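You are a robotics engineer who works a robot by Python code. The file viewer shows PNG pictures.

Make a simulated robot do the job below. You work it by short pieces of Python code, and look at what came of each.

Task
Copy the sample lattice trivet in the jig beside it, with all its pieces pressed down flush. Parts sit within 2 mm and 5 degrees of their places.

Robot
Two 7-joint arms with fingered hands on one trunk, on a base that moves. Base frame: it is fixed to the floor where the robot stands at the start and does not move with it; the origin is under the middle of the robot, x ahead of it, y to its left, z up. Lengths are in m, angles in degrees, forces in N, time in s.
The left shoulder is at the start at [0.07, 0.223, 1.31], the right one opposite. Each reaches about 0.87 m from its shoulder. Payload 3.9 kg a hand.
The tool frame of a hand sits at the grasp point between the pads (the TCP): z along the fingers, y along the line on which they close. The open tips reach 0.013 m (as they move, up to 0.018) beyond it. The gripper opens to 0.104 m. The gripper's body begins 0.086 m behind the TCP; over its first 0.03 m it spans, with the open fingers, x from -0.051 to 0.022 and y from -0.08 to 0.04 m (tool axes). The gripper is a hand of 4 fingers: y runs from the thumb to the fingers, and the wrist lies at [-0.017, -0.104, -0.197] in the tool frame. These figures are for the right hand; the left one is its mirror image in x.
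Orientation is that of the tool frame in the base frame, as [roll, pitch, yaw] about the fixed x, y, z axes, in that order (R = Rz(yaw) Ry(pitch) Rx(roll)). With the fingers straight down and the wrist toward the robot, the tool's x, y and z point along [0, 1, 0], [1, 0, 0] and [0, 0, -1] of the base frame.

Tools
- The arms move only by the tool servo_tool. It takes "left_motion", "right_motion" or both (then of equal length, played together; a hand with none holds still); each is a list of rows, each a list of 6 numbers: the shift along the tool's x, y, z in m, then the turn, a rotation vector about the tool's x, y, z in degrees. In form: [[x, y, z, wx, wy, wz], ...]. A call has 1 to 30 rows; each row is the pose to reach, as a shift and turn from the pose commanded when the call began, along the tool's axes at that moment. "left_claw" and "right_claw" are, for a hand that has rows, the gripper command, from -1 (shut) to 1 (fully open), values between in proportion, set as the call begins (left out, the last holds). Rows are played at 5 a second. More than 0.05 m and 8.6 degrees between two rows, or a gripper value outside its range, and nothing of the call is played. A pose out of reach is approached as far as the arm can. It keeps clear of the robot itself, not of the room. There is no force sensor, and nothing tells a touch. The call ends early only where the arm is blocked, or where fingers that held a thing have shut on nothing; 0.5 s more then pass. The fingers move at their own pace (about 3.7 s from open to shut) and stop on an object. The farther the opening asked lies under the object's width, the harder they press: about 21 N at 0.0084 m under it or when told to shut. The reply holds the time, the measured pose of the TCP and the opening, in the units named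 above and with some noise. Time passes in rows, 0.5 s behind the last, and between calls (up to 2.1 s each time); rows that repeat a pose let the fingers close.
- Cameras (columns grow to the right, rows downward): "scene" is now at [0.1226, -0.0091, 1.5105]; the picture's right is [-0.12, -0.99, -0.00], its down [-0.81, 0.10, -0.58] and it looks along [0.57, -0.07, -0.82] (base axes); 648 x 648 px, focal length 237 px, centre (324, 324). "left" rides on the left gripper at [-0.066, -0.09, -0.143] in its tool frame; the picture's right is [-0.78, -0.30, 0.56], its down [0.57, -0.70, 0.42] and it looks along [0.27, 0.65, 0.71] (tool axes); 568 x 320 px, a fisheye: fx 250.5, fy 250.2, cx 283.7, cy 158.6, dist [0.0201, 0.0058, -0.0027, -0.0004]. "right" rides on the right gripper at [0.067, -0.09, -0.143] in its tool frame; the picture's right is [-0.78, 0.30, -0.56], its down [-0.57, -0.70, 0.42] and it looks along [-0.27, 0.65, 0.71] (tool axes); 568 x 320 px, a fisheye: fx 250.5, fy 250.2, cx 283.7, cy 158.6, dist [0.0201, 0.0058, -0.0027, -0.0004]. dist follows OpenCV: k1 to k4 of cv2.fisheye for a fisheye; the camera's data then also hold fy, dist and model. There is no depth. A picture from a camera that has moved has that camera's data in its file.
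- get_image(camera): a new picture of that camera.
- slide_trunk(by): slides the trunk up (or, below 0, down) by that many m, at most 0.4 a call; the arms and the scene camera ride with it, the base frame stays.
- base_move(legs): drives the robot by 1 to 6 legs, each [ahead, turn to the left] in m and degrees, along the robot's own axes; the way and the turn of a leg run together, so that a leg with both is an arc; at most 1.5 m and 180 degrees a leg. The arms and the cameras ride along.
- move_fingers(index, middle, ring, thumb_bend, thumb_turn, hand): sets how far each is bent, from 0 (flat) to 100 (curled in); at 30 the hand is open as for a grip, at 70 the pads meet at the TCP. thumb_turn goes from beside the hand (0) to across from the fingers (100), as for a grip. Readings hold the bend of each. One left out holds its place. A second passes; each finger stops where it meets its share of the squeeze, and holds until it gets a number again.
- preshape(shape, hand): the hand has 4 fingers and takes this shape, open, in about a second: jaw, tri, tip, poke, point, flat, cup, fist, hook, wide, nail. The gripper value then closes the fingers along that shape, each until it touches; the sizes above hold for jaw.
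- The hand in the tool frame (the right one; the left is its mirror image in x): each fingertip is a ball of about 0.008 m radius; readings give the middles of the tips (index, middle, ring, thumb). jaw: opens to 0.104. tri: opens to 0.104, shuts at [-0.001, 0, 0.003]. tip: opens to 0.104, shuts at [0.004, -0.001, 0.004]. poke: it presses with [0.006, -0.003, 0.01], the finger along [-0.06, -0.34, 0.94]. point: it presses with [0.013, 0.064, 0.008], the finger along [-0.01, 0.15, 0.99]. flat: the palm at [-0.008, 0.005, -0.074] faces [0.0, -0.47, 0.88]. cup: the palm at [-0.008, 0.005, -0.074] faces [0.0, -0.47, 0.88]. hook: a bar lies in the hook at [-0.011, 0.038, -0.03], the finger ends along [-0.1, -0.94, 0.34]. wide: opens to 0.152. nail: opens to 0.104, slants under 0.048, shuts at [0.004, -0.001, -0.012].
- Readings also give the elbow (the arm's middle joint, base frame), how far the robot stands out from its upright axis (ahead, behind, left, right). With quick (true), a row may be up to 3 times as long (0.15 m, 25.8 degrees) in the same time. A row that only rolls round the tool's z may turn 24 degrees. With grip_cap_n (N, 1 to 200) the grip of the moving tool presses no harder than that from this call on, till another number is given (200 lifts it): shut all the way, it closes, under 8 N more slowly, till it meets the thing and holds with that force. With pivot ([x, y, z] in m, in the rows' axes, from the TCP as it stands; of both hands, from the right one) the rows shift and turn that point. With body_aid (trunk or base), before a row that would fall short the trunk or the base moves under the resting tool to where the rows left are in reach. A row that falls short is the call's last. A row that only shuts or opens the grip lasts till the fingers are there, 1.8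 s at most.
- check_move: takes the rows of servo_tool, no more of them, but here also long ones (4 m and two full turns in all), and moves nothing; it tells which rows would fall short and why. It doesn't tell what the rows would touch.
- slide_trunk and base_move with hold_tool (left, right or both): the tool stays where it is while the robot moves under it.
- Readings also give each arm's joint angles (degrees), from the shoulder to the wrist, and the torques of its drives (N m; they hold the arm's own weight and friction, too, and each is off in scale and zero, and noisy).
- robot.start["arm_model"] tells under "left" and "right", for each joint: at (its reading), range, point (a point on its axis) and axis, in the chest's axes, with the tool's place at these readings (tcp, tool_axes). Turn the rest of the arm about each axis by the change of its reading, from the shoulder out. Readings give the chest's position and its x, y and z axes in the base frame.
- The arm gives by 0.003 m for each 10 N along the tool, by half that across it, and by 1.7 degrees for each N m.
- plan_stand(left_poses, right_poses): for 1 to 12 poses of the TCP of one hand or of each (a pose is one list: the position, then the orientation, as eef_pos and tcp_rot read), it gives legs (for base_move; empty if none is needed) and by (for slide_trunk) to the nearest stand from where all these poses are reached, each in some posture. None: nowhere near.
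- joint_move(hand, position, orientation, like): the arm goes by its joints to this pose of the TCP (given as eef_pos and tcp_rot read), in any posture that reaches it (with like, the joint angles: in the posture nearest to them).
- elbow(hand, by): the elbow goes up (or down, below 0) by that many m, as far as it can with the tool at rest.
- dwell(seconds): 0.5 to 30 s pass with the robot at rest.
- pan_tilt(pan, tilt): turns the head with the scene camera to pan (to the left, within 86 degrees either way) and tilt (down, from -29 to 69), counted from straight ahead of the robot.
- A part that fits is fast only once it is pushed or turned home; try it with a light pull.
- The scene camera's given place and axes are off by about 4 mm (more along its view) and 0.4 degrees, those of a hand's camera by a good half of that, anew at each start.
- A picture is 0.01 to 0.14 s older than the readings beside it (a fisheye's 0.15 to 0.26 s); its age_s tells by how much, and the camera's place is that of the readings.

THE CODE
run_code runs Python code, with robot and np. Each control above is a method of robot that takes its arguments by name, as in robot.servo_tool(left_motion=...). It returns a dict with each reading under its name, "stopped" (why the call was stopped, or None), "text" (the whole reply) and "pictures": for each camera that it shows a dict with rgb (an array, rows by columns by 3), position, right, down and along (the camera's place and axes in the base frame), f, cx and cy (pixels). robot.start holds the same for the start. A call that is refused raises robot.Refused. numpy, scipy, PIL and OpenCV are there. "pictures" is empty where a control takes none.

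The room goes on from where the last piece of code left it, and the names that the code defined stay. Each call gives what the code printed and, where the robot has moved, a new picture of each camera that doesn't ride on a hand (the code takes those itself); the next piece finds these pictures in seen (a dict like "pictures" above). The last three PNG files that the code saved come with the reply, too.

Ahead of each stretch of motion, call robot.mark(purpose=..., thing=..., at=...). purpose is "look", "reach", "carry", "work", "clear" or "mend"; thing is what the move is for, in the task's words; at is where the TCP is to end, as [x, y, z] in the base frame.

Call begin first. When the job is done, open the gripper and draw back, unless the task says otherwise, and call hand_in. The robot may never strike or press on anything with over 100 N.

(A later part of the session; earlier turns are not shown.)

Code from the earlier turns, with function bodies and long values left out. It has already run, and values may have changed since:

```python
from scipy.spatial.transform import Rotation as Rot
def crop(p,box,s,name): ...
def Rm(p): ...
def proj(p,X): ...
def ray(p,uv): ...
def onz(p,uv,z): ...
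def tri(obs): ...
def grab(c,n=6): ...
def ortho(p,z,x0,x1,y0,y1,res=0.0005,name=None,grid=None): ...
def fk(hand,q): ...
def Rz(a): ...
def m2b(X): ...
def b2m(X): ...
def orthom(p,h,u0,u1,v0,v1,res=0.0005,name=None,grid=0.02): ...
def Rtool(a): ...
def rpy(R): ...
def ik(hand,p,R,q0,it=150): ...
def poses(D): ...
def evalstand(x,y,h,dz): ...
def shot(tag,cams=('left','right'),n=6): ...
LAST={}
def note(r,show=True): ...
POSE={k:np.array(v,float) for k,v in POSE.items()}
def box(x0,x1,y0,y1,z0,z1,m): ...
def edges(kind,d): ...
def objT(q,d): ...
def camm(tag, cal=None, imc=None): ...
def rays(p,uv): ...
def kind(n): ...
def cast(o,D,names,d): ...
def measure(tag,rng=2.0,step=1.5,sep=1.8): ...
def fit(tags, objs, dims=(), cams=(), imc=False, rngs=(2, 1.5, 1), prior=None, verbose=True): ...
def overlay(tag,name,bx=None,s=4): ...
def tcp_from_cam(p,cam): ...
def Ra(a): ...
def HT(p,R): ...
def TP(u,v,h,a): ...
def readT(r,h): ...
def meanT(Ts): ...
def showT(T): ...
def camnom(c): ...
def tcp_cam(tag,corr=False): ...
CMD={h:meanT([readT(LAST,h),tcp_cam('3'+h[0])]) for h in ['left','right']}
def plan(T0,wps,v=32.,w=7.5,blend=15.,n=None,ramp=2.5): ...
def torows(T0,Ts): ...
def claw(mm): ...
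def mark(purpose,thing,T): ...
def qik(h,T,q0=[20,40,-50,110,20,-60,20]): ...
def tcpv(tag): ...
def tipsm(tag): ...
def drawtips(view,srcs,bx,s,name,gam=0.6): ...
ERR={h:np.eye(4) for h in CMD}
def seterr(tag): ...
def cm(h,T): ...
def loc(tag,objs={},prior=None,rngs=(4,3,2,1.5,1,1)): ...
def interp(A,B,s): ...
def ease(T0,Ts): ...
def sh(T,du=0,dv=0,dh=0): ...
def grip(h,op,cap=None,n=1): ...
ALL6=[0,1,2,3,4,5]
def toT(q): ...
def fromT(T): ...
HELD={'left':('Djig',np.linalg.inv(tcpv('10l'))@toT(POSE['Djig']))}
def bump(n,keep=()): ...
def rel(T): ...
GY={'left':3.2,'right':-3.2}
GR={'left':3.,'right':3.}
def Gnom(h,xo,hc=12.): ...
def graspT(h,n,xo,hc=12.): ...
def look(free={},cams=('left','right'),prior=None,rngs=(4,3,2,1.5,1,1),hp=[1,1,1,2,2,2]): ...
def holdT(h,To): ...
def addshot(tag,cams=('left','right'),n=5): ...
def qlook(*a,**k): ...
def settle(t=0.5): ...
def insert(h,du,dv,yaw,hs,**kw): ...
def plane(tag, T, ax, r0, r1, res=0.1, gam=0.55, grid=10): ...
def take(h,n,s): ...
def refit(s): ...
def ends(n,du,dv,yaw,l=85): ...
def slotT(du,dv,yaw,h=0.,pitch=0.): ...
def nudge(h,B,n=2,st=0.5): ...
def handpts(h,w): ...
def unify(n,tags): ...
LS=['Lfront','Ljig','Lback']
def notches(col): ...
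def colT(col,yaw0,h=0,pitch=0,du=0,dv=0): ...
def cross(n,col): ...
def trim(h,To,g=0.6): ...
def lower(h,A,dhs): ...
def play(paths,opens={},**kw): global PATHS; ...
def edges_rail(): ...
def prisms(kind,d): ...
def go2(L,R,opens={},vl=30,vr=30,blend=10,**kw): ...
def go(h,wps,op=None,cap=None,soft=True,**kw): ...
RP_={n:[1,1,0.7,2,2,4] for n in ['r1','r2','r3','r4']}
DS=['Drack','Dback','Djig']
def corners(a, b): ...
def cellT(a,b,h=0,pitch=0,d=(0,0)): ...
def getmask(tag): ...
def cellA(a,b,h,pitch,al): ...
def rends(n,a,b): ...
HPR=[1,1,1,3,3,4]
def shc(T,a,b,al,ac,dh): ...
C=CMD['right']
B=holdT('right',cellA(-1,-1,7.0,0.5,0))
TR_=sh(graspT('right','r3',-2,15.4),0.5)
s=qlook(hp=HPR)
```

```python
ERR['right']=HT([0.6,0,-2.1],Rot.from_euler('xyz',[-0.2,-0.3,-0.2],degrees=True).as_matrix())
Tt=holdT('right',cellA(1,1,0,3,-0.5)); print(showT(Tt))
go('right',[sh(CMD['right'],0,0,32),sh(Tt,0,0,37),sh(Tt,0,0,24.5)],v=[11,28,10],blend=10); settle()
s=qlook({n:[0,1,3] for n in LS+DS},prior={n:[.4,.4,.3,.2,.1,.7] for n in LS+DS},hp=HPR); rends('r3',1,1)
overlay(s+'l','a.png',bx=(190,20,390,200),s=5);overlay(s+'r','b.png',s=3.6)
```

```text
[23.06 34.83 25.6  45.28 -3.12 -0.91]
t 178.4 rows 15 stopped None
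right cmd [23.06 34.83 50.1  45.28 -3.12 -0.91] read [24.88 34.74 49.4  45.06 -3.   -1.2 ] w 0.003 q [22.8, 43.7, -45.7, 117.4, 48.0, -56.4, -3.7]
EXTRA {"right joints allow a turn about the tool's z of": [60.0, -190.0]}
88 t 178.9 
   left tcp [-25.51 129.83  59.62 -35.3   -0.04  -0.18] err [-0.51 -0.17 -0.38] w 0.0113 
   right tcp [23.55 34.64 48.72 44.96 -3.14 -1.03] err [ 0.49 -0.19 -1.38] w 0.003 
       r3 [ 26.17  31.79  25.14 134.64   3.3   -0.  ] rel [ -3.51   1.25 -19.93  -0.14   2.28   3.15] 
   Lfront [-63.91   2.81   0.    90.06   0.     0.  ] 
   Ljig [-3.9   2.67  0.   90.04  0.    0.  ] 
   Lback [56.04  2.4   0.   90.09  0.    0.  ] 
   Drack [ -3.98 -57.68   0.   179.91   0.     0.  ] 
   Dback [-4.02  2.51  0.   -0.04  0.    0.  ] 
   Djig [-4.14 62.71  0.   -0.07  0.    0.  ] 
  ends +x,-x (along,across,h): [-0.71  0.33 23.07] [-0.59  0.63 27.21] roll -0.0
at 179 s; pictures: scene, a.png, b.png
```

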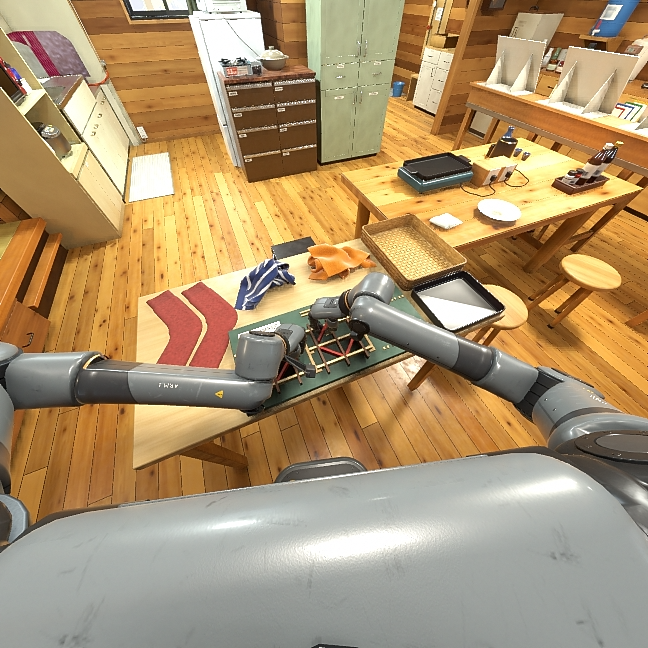

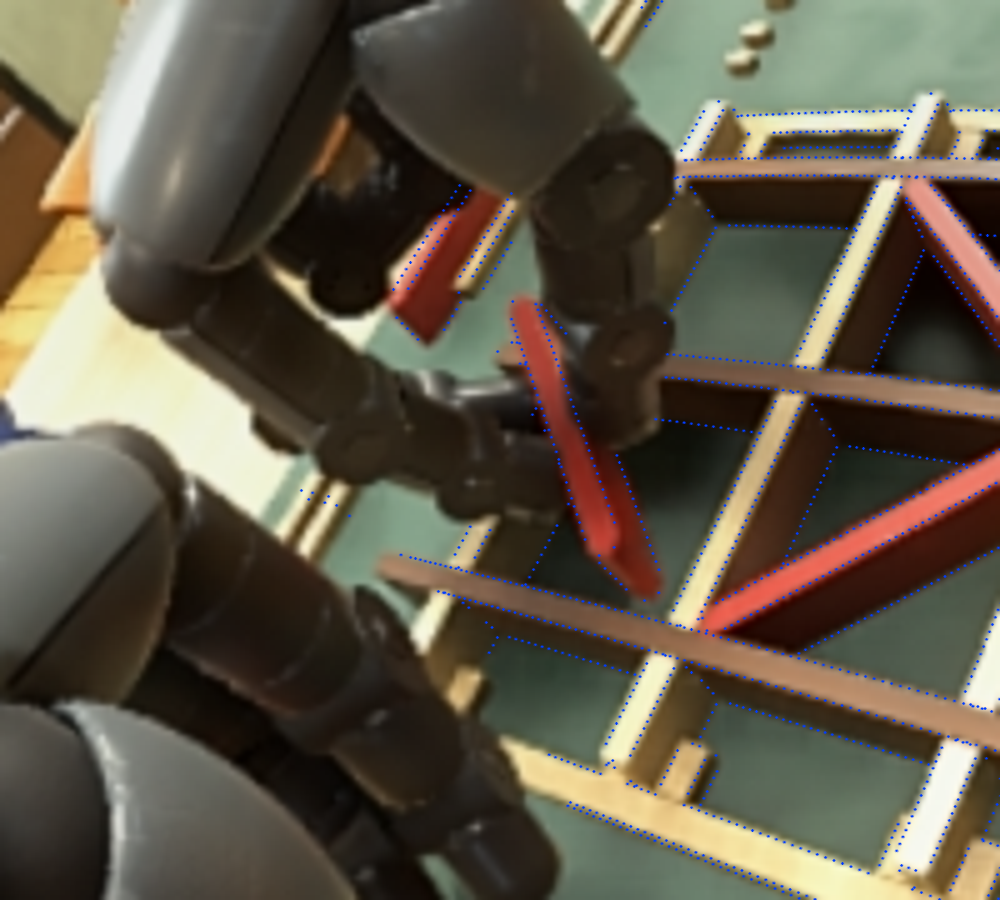

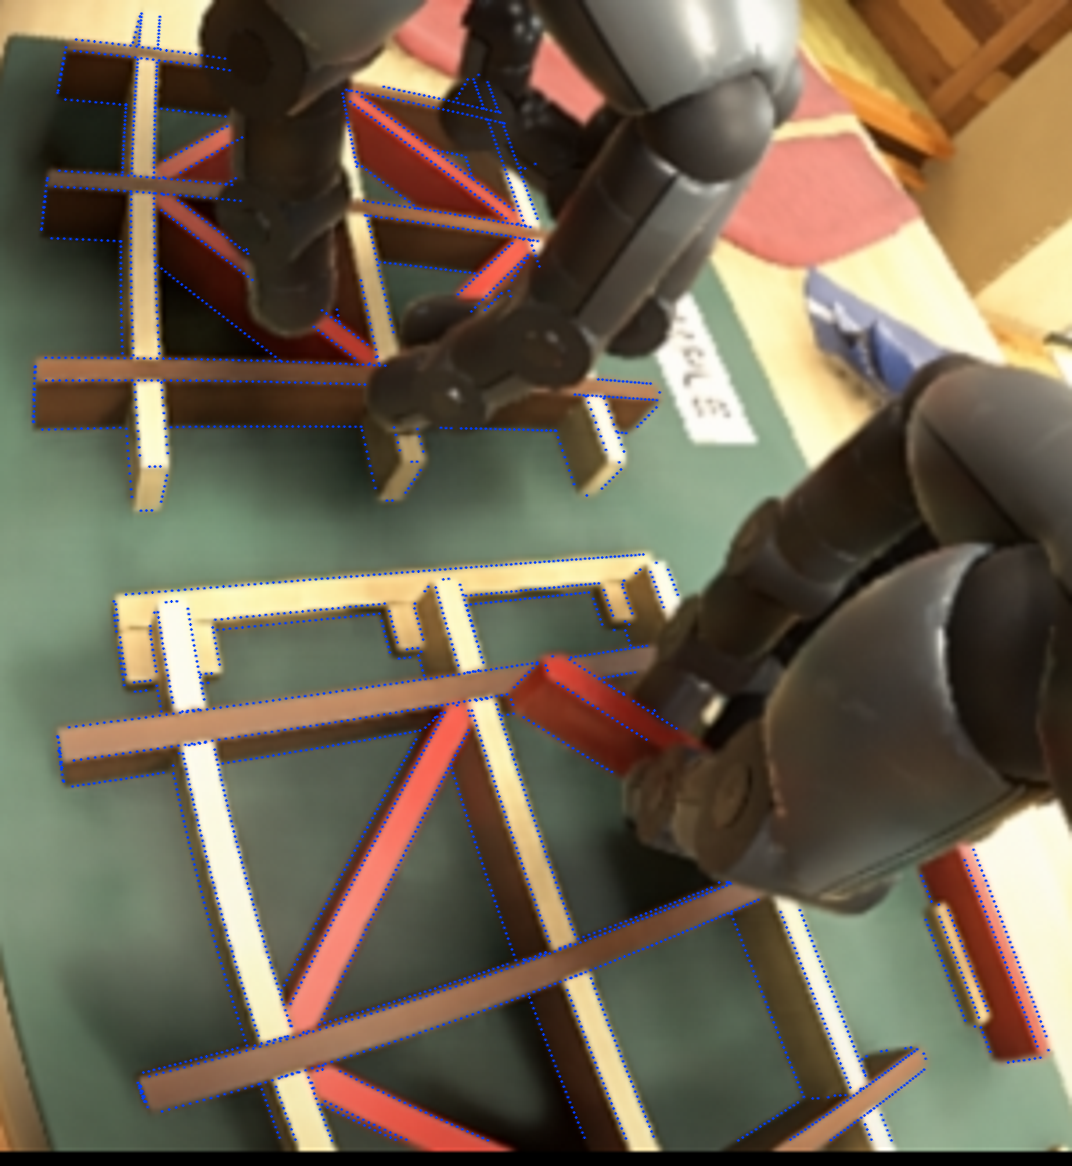

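```python
C=CMD['right']
play({'right':[shc(C,1,1,*x) for x in [(-0.1,-0.3,-1.2),(-0.1,-0.4,-3.2),(-0.1,-0.4,-5),(0,-0.4,-6.3),(0.1,-0.4,-7.1)]]}); settle()
s=qlook(hp=HPR); rends('r3',1,1)
```

```text
t 180.1 rows 5 stopped None
right cmd [23.27 35.18 43.   45.28 -3.12 -0.91] read [25.14 35.29 43.   45.07 -3.2  -1.2 ] w 0.0022 q [22.6, 43.3, -46.2, 116.5, 47.6, -55.6, -4.1]
EXTRA {"right joints allow a turn about the tool's z of": [60.0, -190.0]}
89 t 180.6 
   left tcp [-25.49 129.86  59.63 -35.3   -0.03  -0.18] err [-0.49 -0.14 -0.37] w 0.0113 
   right tcp [24.25 35.52 41.54 44.97 -3.16 -1.04] err [ 0.98  0.34 -1.46] w 0.0022 
       r3 [ 27.08  32.73  18.14 137.52   2.83  -1.67] rel [ -3.62   1.05 -19.76   2.7    1.64   1.44] 
  ends +x,-x (along,across,h): [-0.71  0.82 16.37] [-0.55 -2.49 19.92] roll -1.67
at 181 s; pictures: scene
```

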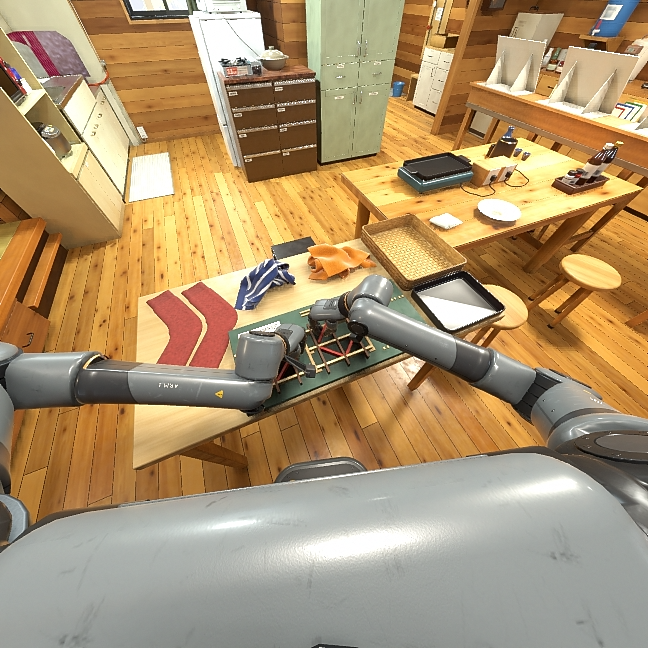

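```python
nudge('right',holdT('right',cellA(1,1,17.4,3.0,0)),2)
s=qlook(hp=HPR); rends('r3',1,1)
```

```text
t 181.4 rows 2 stopped None
right cmd [22.74 35.62 42.23 42.56 -1.46 -1.16] read [25.66 36.7  41.4  42.44 -1.8  -1.4 ] w 0.0022 q [22.4, 42.1, -46.8, 116.5, 43.8, -57.4, -0.2]
EXTRA {"right joints allow a turn about the tool's z of": [50.0, -200.0]}
90 t 181.9 
   left tcp [-25.52 129.74  59.74 -35.28  -0.03  -0.16] err [-0.52 -0.26 -0.26] w 0.0113 
   right tcp [23.78 36.61 39.85 42.43 -1.67 -1.21] err [ 1.04  0.99 -2.38] w 0.0022 
       r3 [ 25.91  33.5   16.6  135.51   1.73  -0.3 ] rel [ -3.32   1.1  -19.63   3.13   0.43   1.3 ] 
  ends +x,-x (along,across,h): [ 0.72 -0.14 15.51] [ 0.76 -0.94 17.69] roll -0.3
at 182 s; pictures: scene
```

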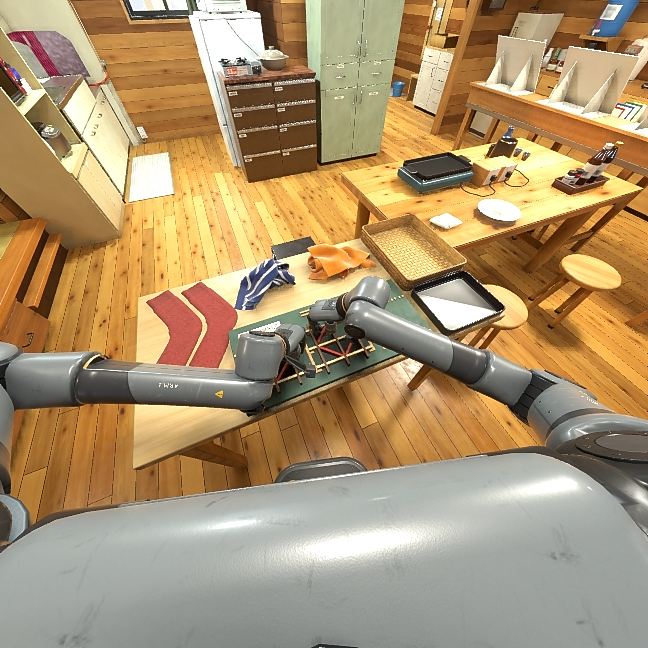

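```python
C=CMD['right']
play({'right':[shc(C,1,1,*x) for x in [(-0.1,0.35,-0.3),(-0.15,0.45,-1.2),(-0.25,0.45,-2.4),(-0.45,0.45,-3.6)]]}); settle()
s=qlook(hp=HPR); rends('r3',1,1)
```

```text
t 183.1 rows 4 stopped None
right cmd [22.74 34.98 38.63 42.56 -1.46 -1.16] read [23.49 37.12 36.6  42.54 -1.8  -1.4 ] w 0.0022 q [22.2, 42.1, -46.9, 116.2, 43.8, -57.0, -0.5]
EXTRA {"right joints allow a turn about the tool's z of": [50.0, -190.0]}
91 t 183.6 
   left tcp [-25.48 129.77  59.69 -35.26  -0.07  -0.15] err [-0.48 -0.23 -0.31] w 0.0113 
   right tcp [23.66 35.66 36.52 42.43 -1.7  -1.23] err [ 0.92  0.67 -2.12] w 0.0022 
       r3 [ 25.85  32.7   13.18 134.64   1.61  -0.9 ] rel [ -3.24   0.96 -19.72   2.26   0.32   0.75] 
  ends +x,-x (along,across,h): [ 0.2  -0.09 12.16] [ 0.23  0.21 14.19] roll -0.9
at 184 s; pictures: scene
```

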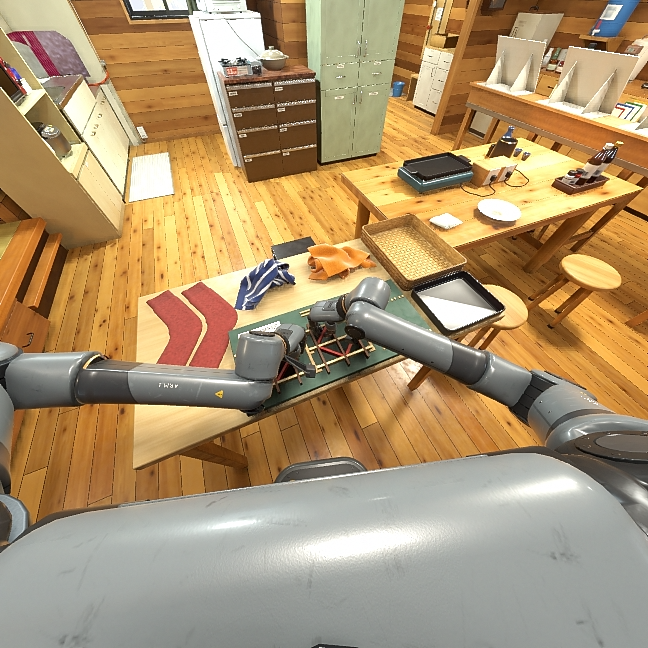

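```python
B=holdT('right',cellA(1,1,6.3,0.3,0))
mark('work','red diagonal, pushed into the far left cell',B)
nudge('right',B,4)
s=qlook(hp=HPR); rends('r3',1,1)
assert POSE['r3'][2]<9
mark('clear','red diagonal in the far left cell',sh(CMD['right'],0,0,24))
grip('right',14); HELD.pop('right'); bump('r3'); POSE['r3']=fromT(cellT(1,1))
GY['left']=1.0; GR['left']=0.5
TL_=sh(graspT('left','r2',2,15.4),1.6); print(showT(TL_))
ERR['left']=HT([-0.7,0.4,-0.5],Rot.from_euler('xyz',[-0.3,0,-0.2],degrees=True).as_matrix())
mark('reach','last red diagonal',TL_)
H1=cm('left',sh(TL_,0,0,33))
go2([interp(CMD['left'],H1,0.06),H1,cm('left',sh(TL_,0,0,17))],[sh(CMD['right'],0,0,28),TP(-18,-198,63,26),TP(-20,-210,63,25)],opens={'left':15.5},vl=[5,30,12],vr=[14,32,8]); settle()
s=qlook({'r3':ALL6,'r2':[0,1,3]}); rends('r3',1,1); print(LAST['left_fingertips'])
overlay(s+'l','a.png',s=3.6);overlay(s+'r','b.png',s=4)
```

```text
t 184.7 rows 4 stopped None
right cmd [23.46 34.76 31.82 42.76 -0.51  0.12] read [25.09 35.09 30.6  42.4  -0.8  -0.2 ] w 0.0043 q [22.9, 41.7, -47.2, 114.7, 45.4, -57.3, -1.0]
EXTRA {"right joints allow a turn about the tool's z of": [60.0, -190.0]}
92 t 185.2 
   left tcp [-25.51 129.71  59.78 -35.27   0.07  -0.18] err [-0.51 -0.29 -0.22] w 0.0113 
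   right tcp [24.17 34.78 29.97 42.38 -0.83  0.02] err [ 0.71  0.02 -1.85] w 0.0043 
       r3 [ 26.    32.24   6.43 134.02   1.87  -0.03] rel [ -3.12   0.65 -19.86   1.67   1.87   0.8 ] 
  ends +x,-x (along,across,h): [-0.24 -0.26  5.25] [-0.19  0.82  7.6 ] roll -0.03
t 186.4 rows 1 stopped None
right cmd [23.46 34.76 31.82 42.76 -0.51  0.12] read [25.21 35.16 30.6  42.4  -0.9  -0.2 ] w 0.0129 q [22.9, 41.7, -47.2, 114.7, 45.4, -57.3, -1.0]
EXTRA {"right joints allow a turn about the tool's z of": [60.0, -190.0]}
[65.0, 65.0, 96.0, 65.0, 100.0] [  8.2  14.4   3.9 -10.9  13.8   4.3   0.5 -16.4   2.8]
[132.92 -49.07  22.58  -0.98  -0.5    0.01]
t 189.7 rows 14 stopped None
left cmd [133.62 -49.47  40.08  -0.78  -0.5    0.31] read [131.04 -50.05  39.3   -0.7   -0.5    0.4 ] w 0.013 q [67.2, 10.2, -84.5, 68.9, 31.8, -76.6, 100.4]
right cmd [ -20. -210.   63.   25.    0.    0.] read [ -19.49 -210.83   62.9    25.2    -0.4     0.2 ] w 0.013 q [6.5, 68.0, -22.3, 114.6, 70.7, -48.9, -11.2]
EXTRA {"left joints allow a turn about the tool's z of": [70.0, -40.0], "right joints allow a turn about the tool's z of": [100.0, -170.0]}
93 t 190.2 
   left tcp [132.1  -49.18  38.89  -0.51  -0.36   0.43] err [-1.51  0.29 -1.19] w 0.013 
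   right tcp [ -20.41 -209.59   61.23   25.08   -0.49    0.27] err [-0.41  0.41 -1.77] w 0.013 
   r3 [ 25.45  33.09   0.42 134.33   0.45  -1.55] 
   r2 [131.17 -47.     0.    89.92   0.     0.  ] 
  ends +x,-x (along,across,h): [ 0.77 -0.27  0.14] [0.78 0.42 0.71] roll -1.55
[[-0.0073, 0.0151, 0.0045], [0.0113, 0.015, 0.0038], [0.0301, -0.0074, -0.054], [0.0, -0.0173, 0.003]]
at 190 s; pictures: scene, a.png, b.png
```

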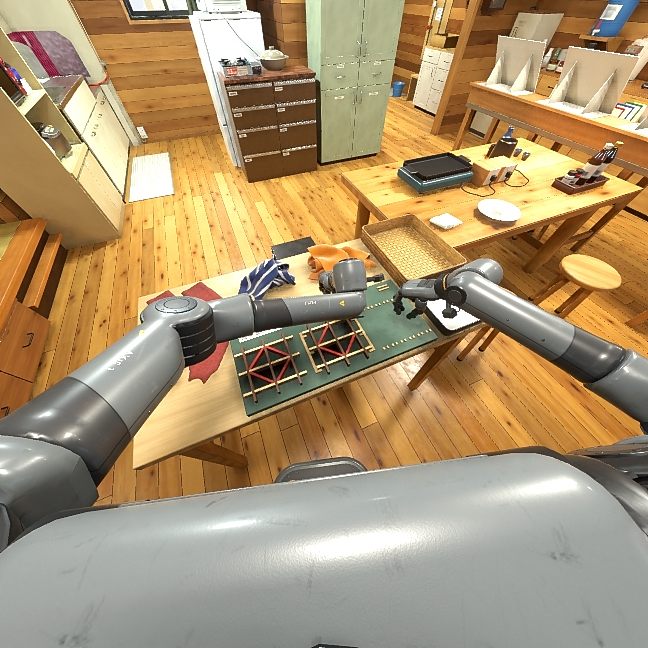

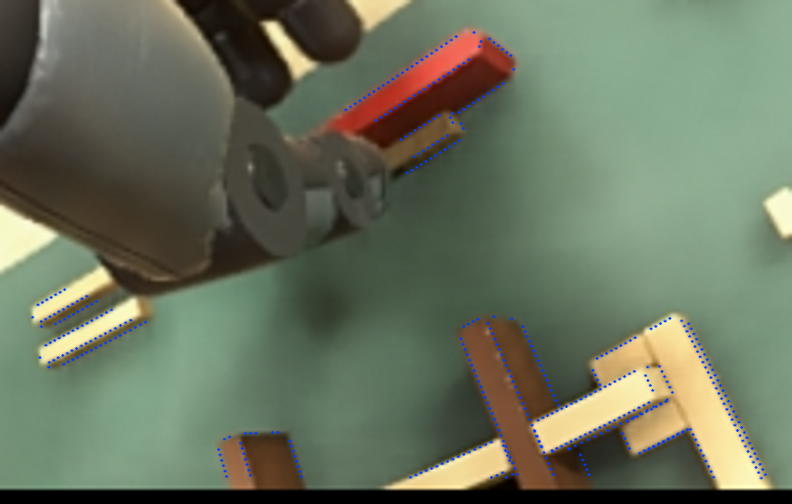

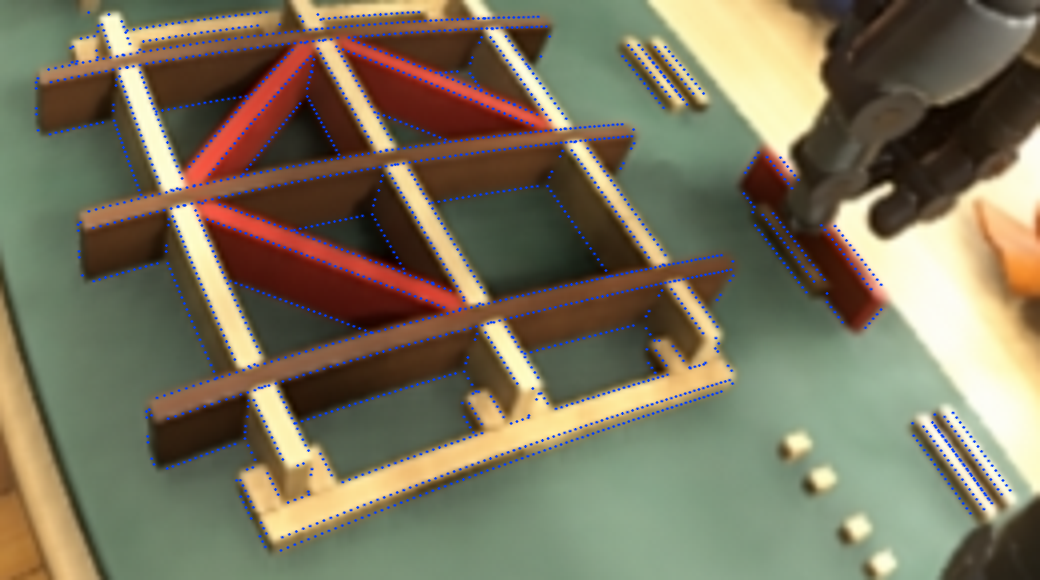

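```python
POSE['r3'][[2,4,5]]=0
TL_=sh(graspT('left','r2',2,15.4),1.3)
go('left',[cm('left',TL_)],v=9)
grip('left',0,cap=4.5)
s=qlook({'r2':ALL6},prior=RP_); take('left','r2',s)
mark('carry','last red diagonal into the far right cell',holdT('left',cellT(1,-1)))
play({'left':[sh(CMD['left'],0,0,d) for d in [1,2.3,3.7,4.7]]})
s=qlook(hp=HPR); print(LAST['left_fingertips'])
```

```text
t 191.3 rows 5 stopped None
left cmd [134.25 -49.29  23.77  -1.35  -0.64  -0.11] read [133.6  -51.62  22.5   -1.1   -0.8   -0.2 ] w 0.013 q [65.9, 9.5, -85.5, 66.9, 30.4, -74.0, 100.8]
EXTRA {"left joints allow a turn about the tool's z of": [70.0, -30.0]}
t 192.6 rows 1 stopped None
left cmd [134.25 -49.29  23.77  -1.35  -0.64  -0.11] read [133.39 -51.98  22.8   -1.2   -0.7   -0.3 ] w 0.0033 q [65.9, 9.5, -85.5, 66.8, 30.4, -73.9, 100.8]
EXTRA {"left joints allow a turn about the tool's z of": [70.0, -30.0]}
[69.0, 69.0, 98.0, 69.0, 100.0] [ -8.2   9.3   3.9  10.6   9.9   4.5  -0.2 -10.6   2.9]
94 t 192.6 
   left tcp [133.55 -49.61  23.02  -1.09  -0.58  -0.14] err [-0.71 -0.31 -0.75] w 0.0033 
   right tcp [ -20.63 -209.58   61.39   25.09   -0.52    0.28] err [-0.63  0.42 -1.61] w 0.013 
   r2 [131.39 -46.92   0.4   89.67  -0.18   8.75] 
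held [  2.69   2.4  -18.91   0.75  -0.33   9.33]
t 193.7 rows 4 stopped None
left cmd [134.25 -49.29  28.47  -1.35  -0.64  -0.11] read [133.48 -50.24  28.1   -1.2   -0.7   -0.3 ] w 0.0033 q [66.1, 9.8, -85.1, 67.6, 30.5, -74.5, 100.6]
EXTRA {"left joints allow a turn about the tool's z of": [70.0, -30.0]}
95 t 193.7 
   left tcp [133.4  -49.84  26.03  -1.07  -0.61  -0.21] err [-0.86 -0.54 -2.44] w 0.0033 
       r2 [131.34 -47.31   3.65  89.26  -0.27   6.79] rel [  2.56   2.3  -18.67   0.33  -0.49   7.39] 
   right tcp [ -20.38 -209.63   61.32   25.11   -0.5     0.29] err [-0.38  0.37 -1.68] w 0.013 
[[-0.0082, 0.0093, 0.0039], [0.0111, 0.0088, 0.0035], [0.0306, -0.0059, -0.0614], [-0.0002, -0.0106, 0.0029]]
at 194 s; pictures: scene
```

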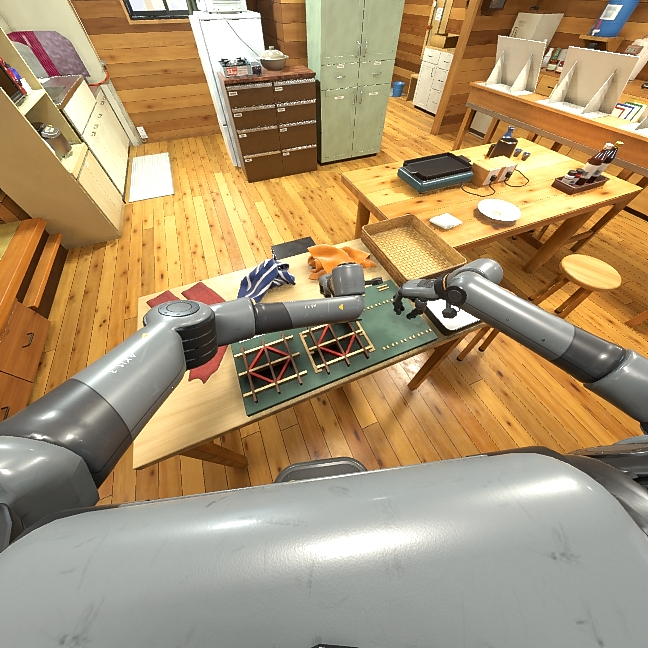

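```python
ERR['left']=HT([-0.6,-0.3,-0.7],Rot.from_euler('xyz',[0,0,-0.15],degrees=True).as_matrix())
Tt=holdT('left',cellA(1,-1,0,-3,0.5)); print(showT(Tt))
go('left',[sh(CMD['left'],0,0,32),sh(Tt,0,0,37),sh(Tt,0,0,24.5)],v=[11,28,10],blend=10); settle()
s=qlook({n:[0,1,3] for n in LS+DS},prior={n:[.4,.4,.3,.2,.1,.7] for n in LS+DS},hp=HPR); rends('r2',1,-1)
overlay(s+'l','a.png',s=3.6);overlay(s+'r','b.png',s=5)
```

```text
[ 24.56 -29.26  23.06 -45.45  -7.37   2.58]
t 196.5 rows 14 stopped None
left cmd [ 24.56 -29.26  47.56 -45.45  -7.37   2.58] read [ 23.17 -28.5   45.8  -45.52  -7.29   2.52] w 0.0033 q [64.5, 30.9, -94.3, 103.5, 14.5, -58.3, 84.6]
EXTRA {"left joints allow a turn about the tool's z of": [160.0, -120.0]}
96 t 197.0 
   left tcp [ 24.5  -28.98  46.7  -45.43  -7.24   2.56] err [-0.06  0.28 -0.85] w 0.0033 
       r2 [ 27.01 -26.61  24.23  45.72  -3.48   0.01] rel [  2.62   2.3  -18.79   0.7   -1.04   7.29] 
   right tcp [ -20.43 -209.6    61.52   25.03   -0.42    0.23] err [-0.43  0.4  -1.48] w 0.013 
   Lfront [-63.98   2.9    0.    90.04   0.     0.  ] 
   Ljig [-3.97  2.81  0.   90.07  0.    0.  ] 
   Lback [55.86  2.49  0.   90.08  0.    0.  ] 
   Drack [ -3.93 -57.33   0.   179.88   0.     0.  ] 
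   Dback [-3.91  2.66  0.   -0.12  0.    0.  ] 
   Djig [-4.18 62.63  0.   -0.16  0.    0.  ] 
  ends +x,-x (along,across,h): [ 1.22  0.25 26.42] [ 1.35 -0.59 22.05] roll 0.01
at 197 s; pictures: scene, a.png, b.png
```

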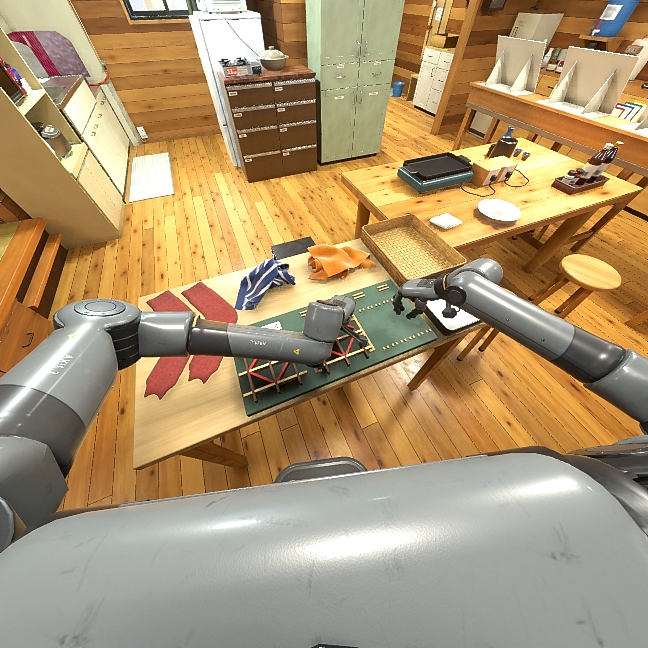

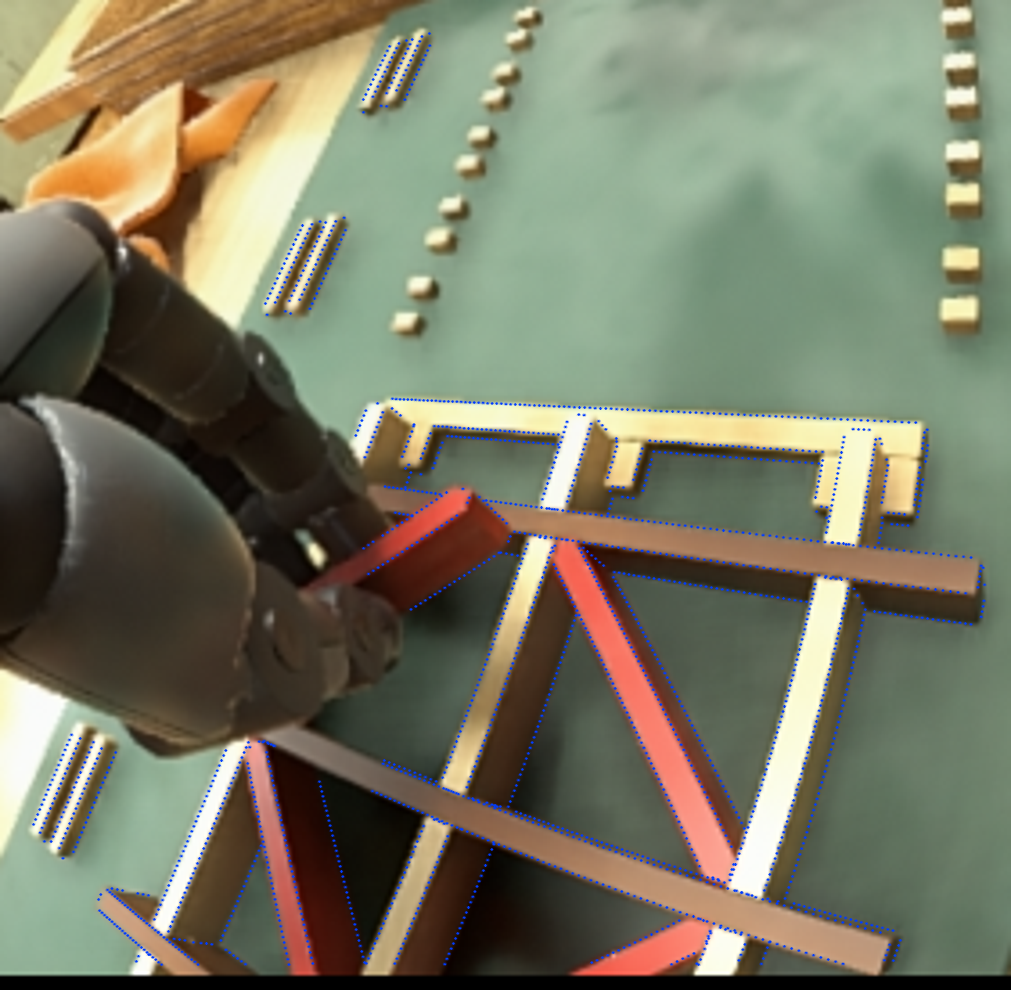

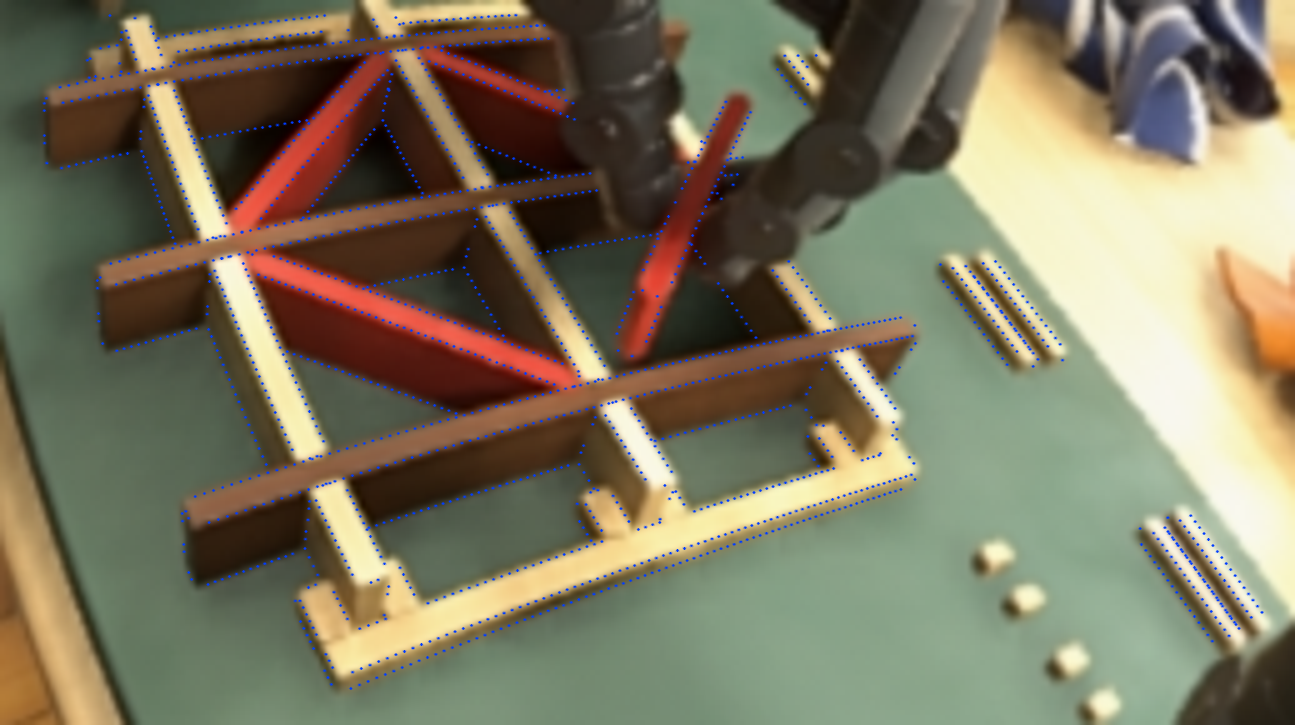

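```python
s=qlook(hp=HPR); rends('r2',1,-1)
showT(CMD['left']); showT(CMD['right'])
overlay(s+'l','/tmp/a.png'); overlay(s+'r','/tmp/b.png')
```

```text
97 t 197.0 
   left tcp [ 24.5  -28.98  46.71 -45.43  -7.24   2.55] err [-0.05  0.28 -0.85] w 0.0033 
       r2 [ 27.01 -26.57  24.19  45.8   -3.51   0.11] rel [  2.65   2.33 -18.83   0.77  -1.08   7.4 ] 
   right tcp [ -20.42 -209.59   61.51   25.03   -0.42    0.23] err [-0.42  0.41 -1.49] w 0.013 
  ends +x,-x (along,across,h): [ 1.24  0.32 26.4 ] [ 1.38 -0.61 21.99] roll 0.11
at 197 s; pictures: a.png, b.png
```

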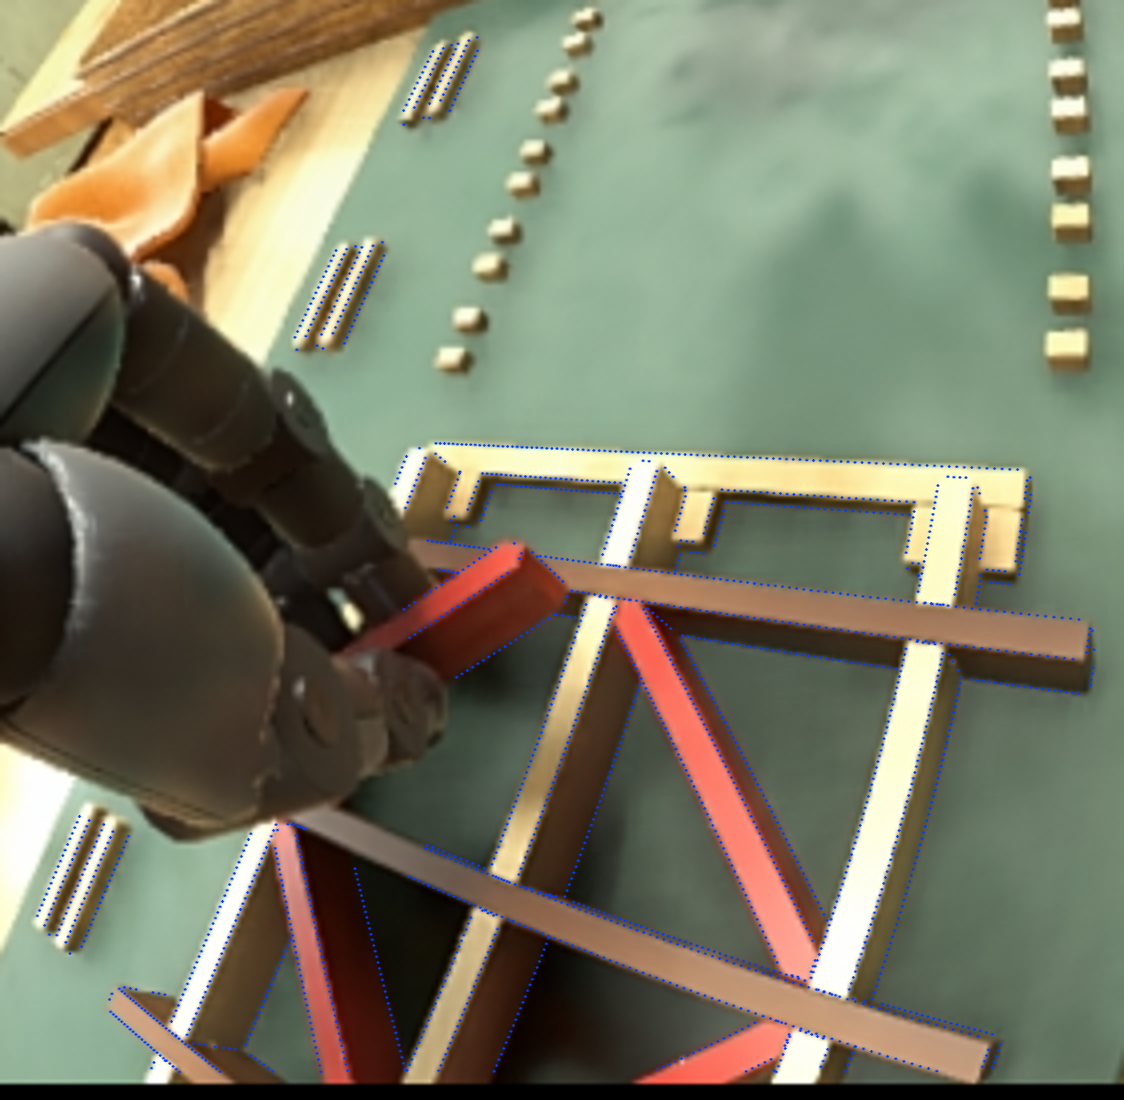

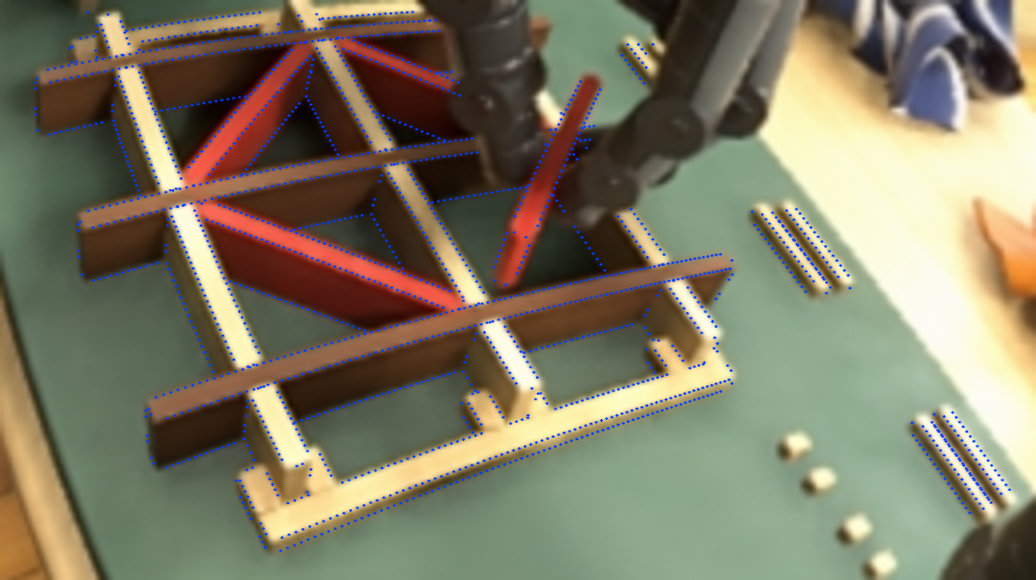

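```python
play({'left':[holdT('left',cellA(1,-1,*x)) for x in [(23,-3.5,0.7),(21.3,-3.5,0.7),(19.8,-3.5,0.6),(18.6,-3.5,0.5),(17.9,-3.5,0.2)]]}); settle()
s=qlook(hp=HPR); rends('r2',1,-1)
overlay(s+'l','/tmp/a.png'); overlay(s+'r','/tmp/b.png')
```

```text
t 198.3 rows 5 stopped None
left cmd [ 23.61 -29.89  41.27 -46.2   -7.47   2.58] read [ 21.84 -30.92  39.6  -46.43  -7.19   2.62] w 0.0025 q [64.0, 30.3, -94.6, 102.6, 13.9, -57.2, 84.3]
EXTRA {"left joints allow a turn about the tool's z of": [160.0, -120.0]}
98 t 198.8 
   left tcp [ 22.82 -30.5   40.51 -46.33  -7.23   2.5 ] err [-0.8  -0.61 -0.76] w 0.0025 
       r2 [ 25.54 -28.01  17.66  43.76  -3.51  -0.64] rel [  2.86   2.33 -19.17  -0.35  -0.99   6.59] 
   right tcp [ -20.65 -209.59   62.41   24.99   -0.24    0.2 ] err [-0.65  0.41 -0.59] w 0.013 
  ends +x,-x (along,across,h): [-0.82 -0.93 19.87] [-0.67  0.69 15.46] roll -0.64
at 199 s; pictures: scene, a.png, b.png
```

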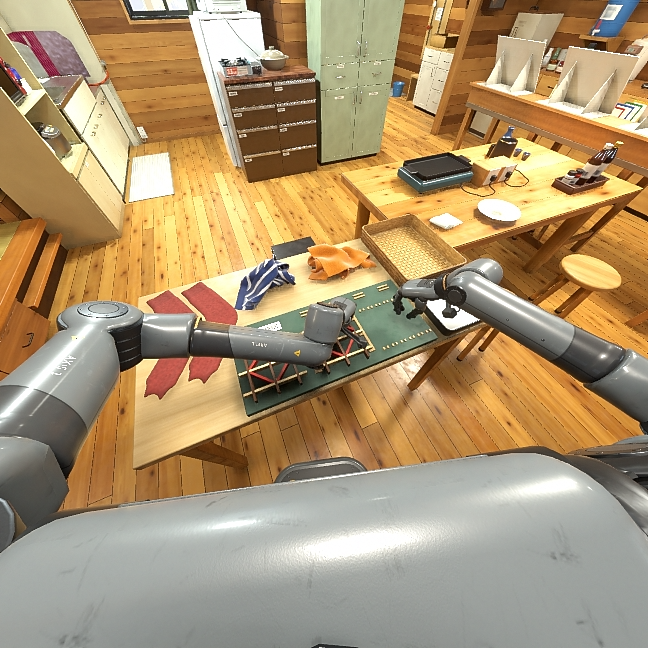

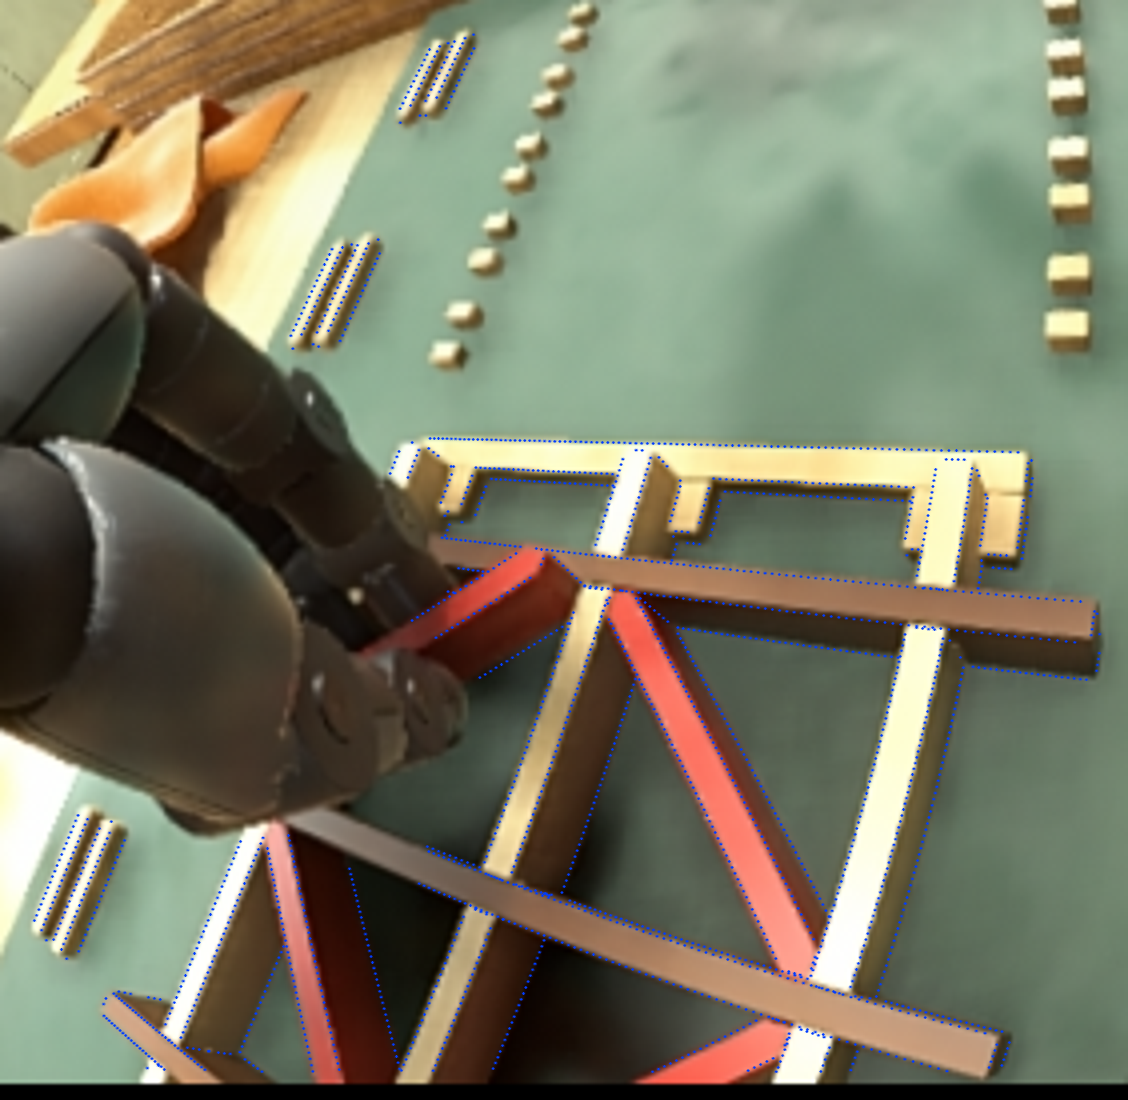

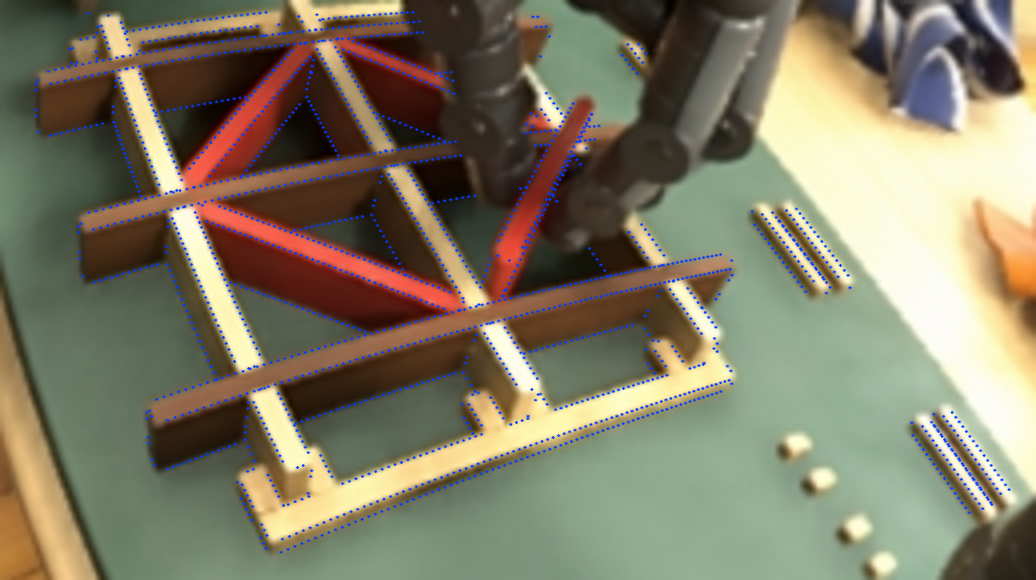

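```python
nudge('left',holdT('left',cellA(1,-1,17.0,-3.0,-0.5)),2)
s=qlook(hp=HPR); rends('r2',1,-1)
overlay(s+'r','/tmp/b.png')
```

```text
t 199.6 rows 2 stopped None
left cmd [ 24.03 -29.72  40.63 -44.81  -6.84   2.06] read [ 22.98 -30.21  41.6  -44.94  -7.1    1.91] w 0.0025 q [63.6, 30.3, -94.2, 102.5, 14.0, -57.9, 85.1]
EXTRA {"left joints allow a turn about the tool's z of": [150.0, -120.0]}
99 t 200.1 
   left tcp [ 24.03 -29.92  40.2  -44.87  -7.09   1.86] err [-0.   -0.2  -0.43] w 0.0025 
       r2 [ 26.65 -27.68  17.21  44.98  -2.55  -1.26] rel [  2.81   2.11 -19.3   -0.46  -0.65   5.83] 
   right tcp [ -20.64 -209.7    62.36   25.     -0.24    0.21] err [-0.64  0.3  -0.64] w 0.013 
  ends +x,-x (along,across,h): [ 0.23 -0.72 18.81] [ 0.3  -0.63 15.61] roll -1.26
at 200 s; pictures: scene, b.png
```

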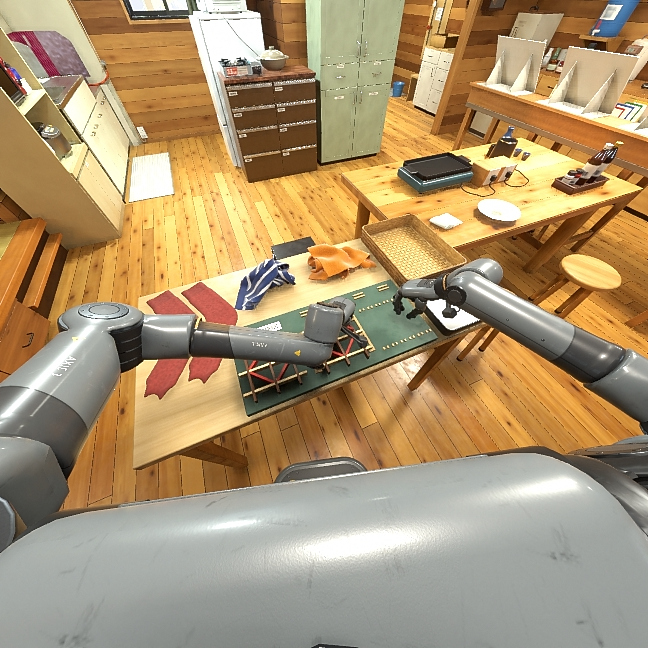

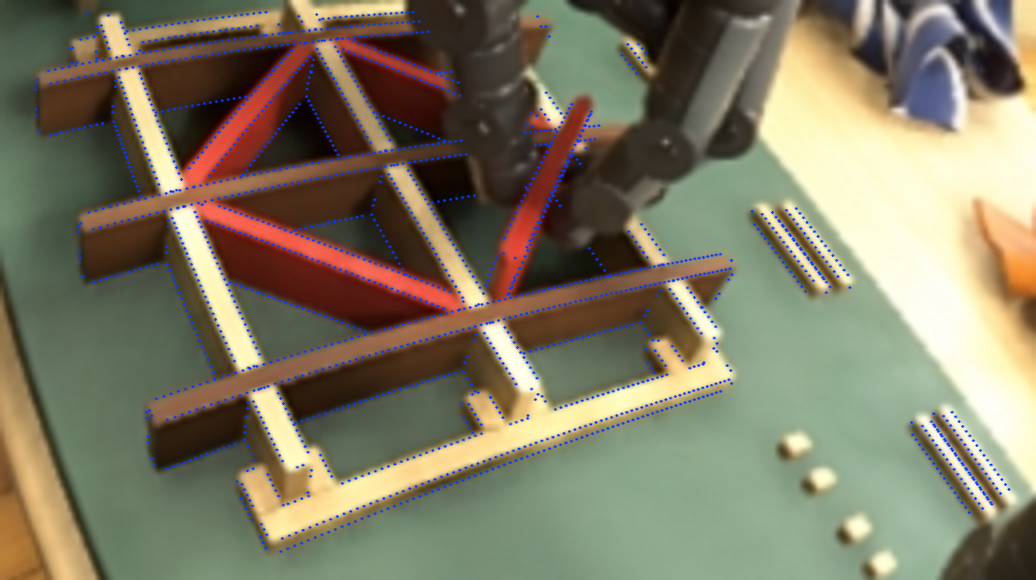

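```python
C=CMD['left'].copy()
play({'left':[shc(C,1,-1,-0.35,0.45,-0.2),shc(C,1,-1,-0.45,0.55,-1.2),shc(C,1,-1,-0.45,0.55,-2.6),shc(C,1,-1,-0.4,0.55,-3.8)]}); settle()
s=qlook(hp=HPR); rends('r2',1,-1)
overlay(s+'r','/tmp/b.png')
```

```text
t 201.3 rows 4 stopped None
left cmd [ 23.36 -29.62  36.83 -44.81  -6.84   2.06] read [ 22.65 -30.64  35.1  -44.85  -7.1    2.02] w 0.0025 q [63.1, 29.9, -94.4, 102.0, 13.4, -57.7, 85.2]
EXTRA {"left joints allow a turn about the tool's z of": [150.0, -130.0]}
100 t 201.8 
   left tcp [ 22.88 -30.08  36.21 -44.94  -7.08   1.82] err [-0.48 -0.46 -0.62] w 0.0027 
       r2 [ 25.66 -27.76  13.18  44.57  -2.77  -1.33] rel [  3.     2.06 -19.35  -0.82  -0.87   5.73] 
   right tcp [ -20.66 -209.61   62.49   24.99   -0.22    0.2 ] err [-0.66  0.39 -0.51] w 0.013 
  ends +x,-x (along,across,h): [-0.53 -0.33 14.92] [-0.44  0.27 11.44] roll -1.33
at 202 s; pictures: scene, b.png
```

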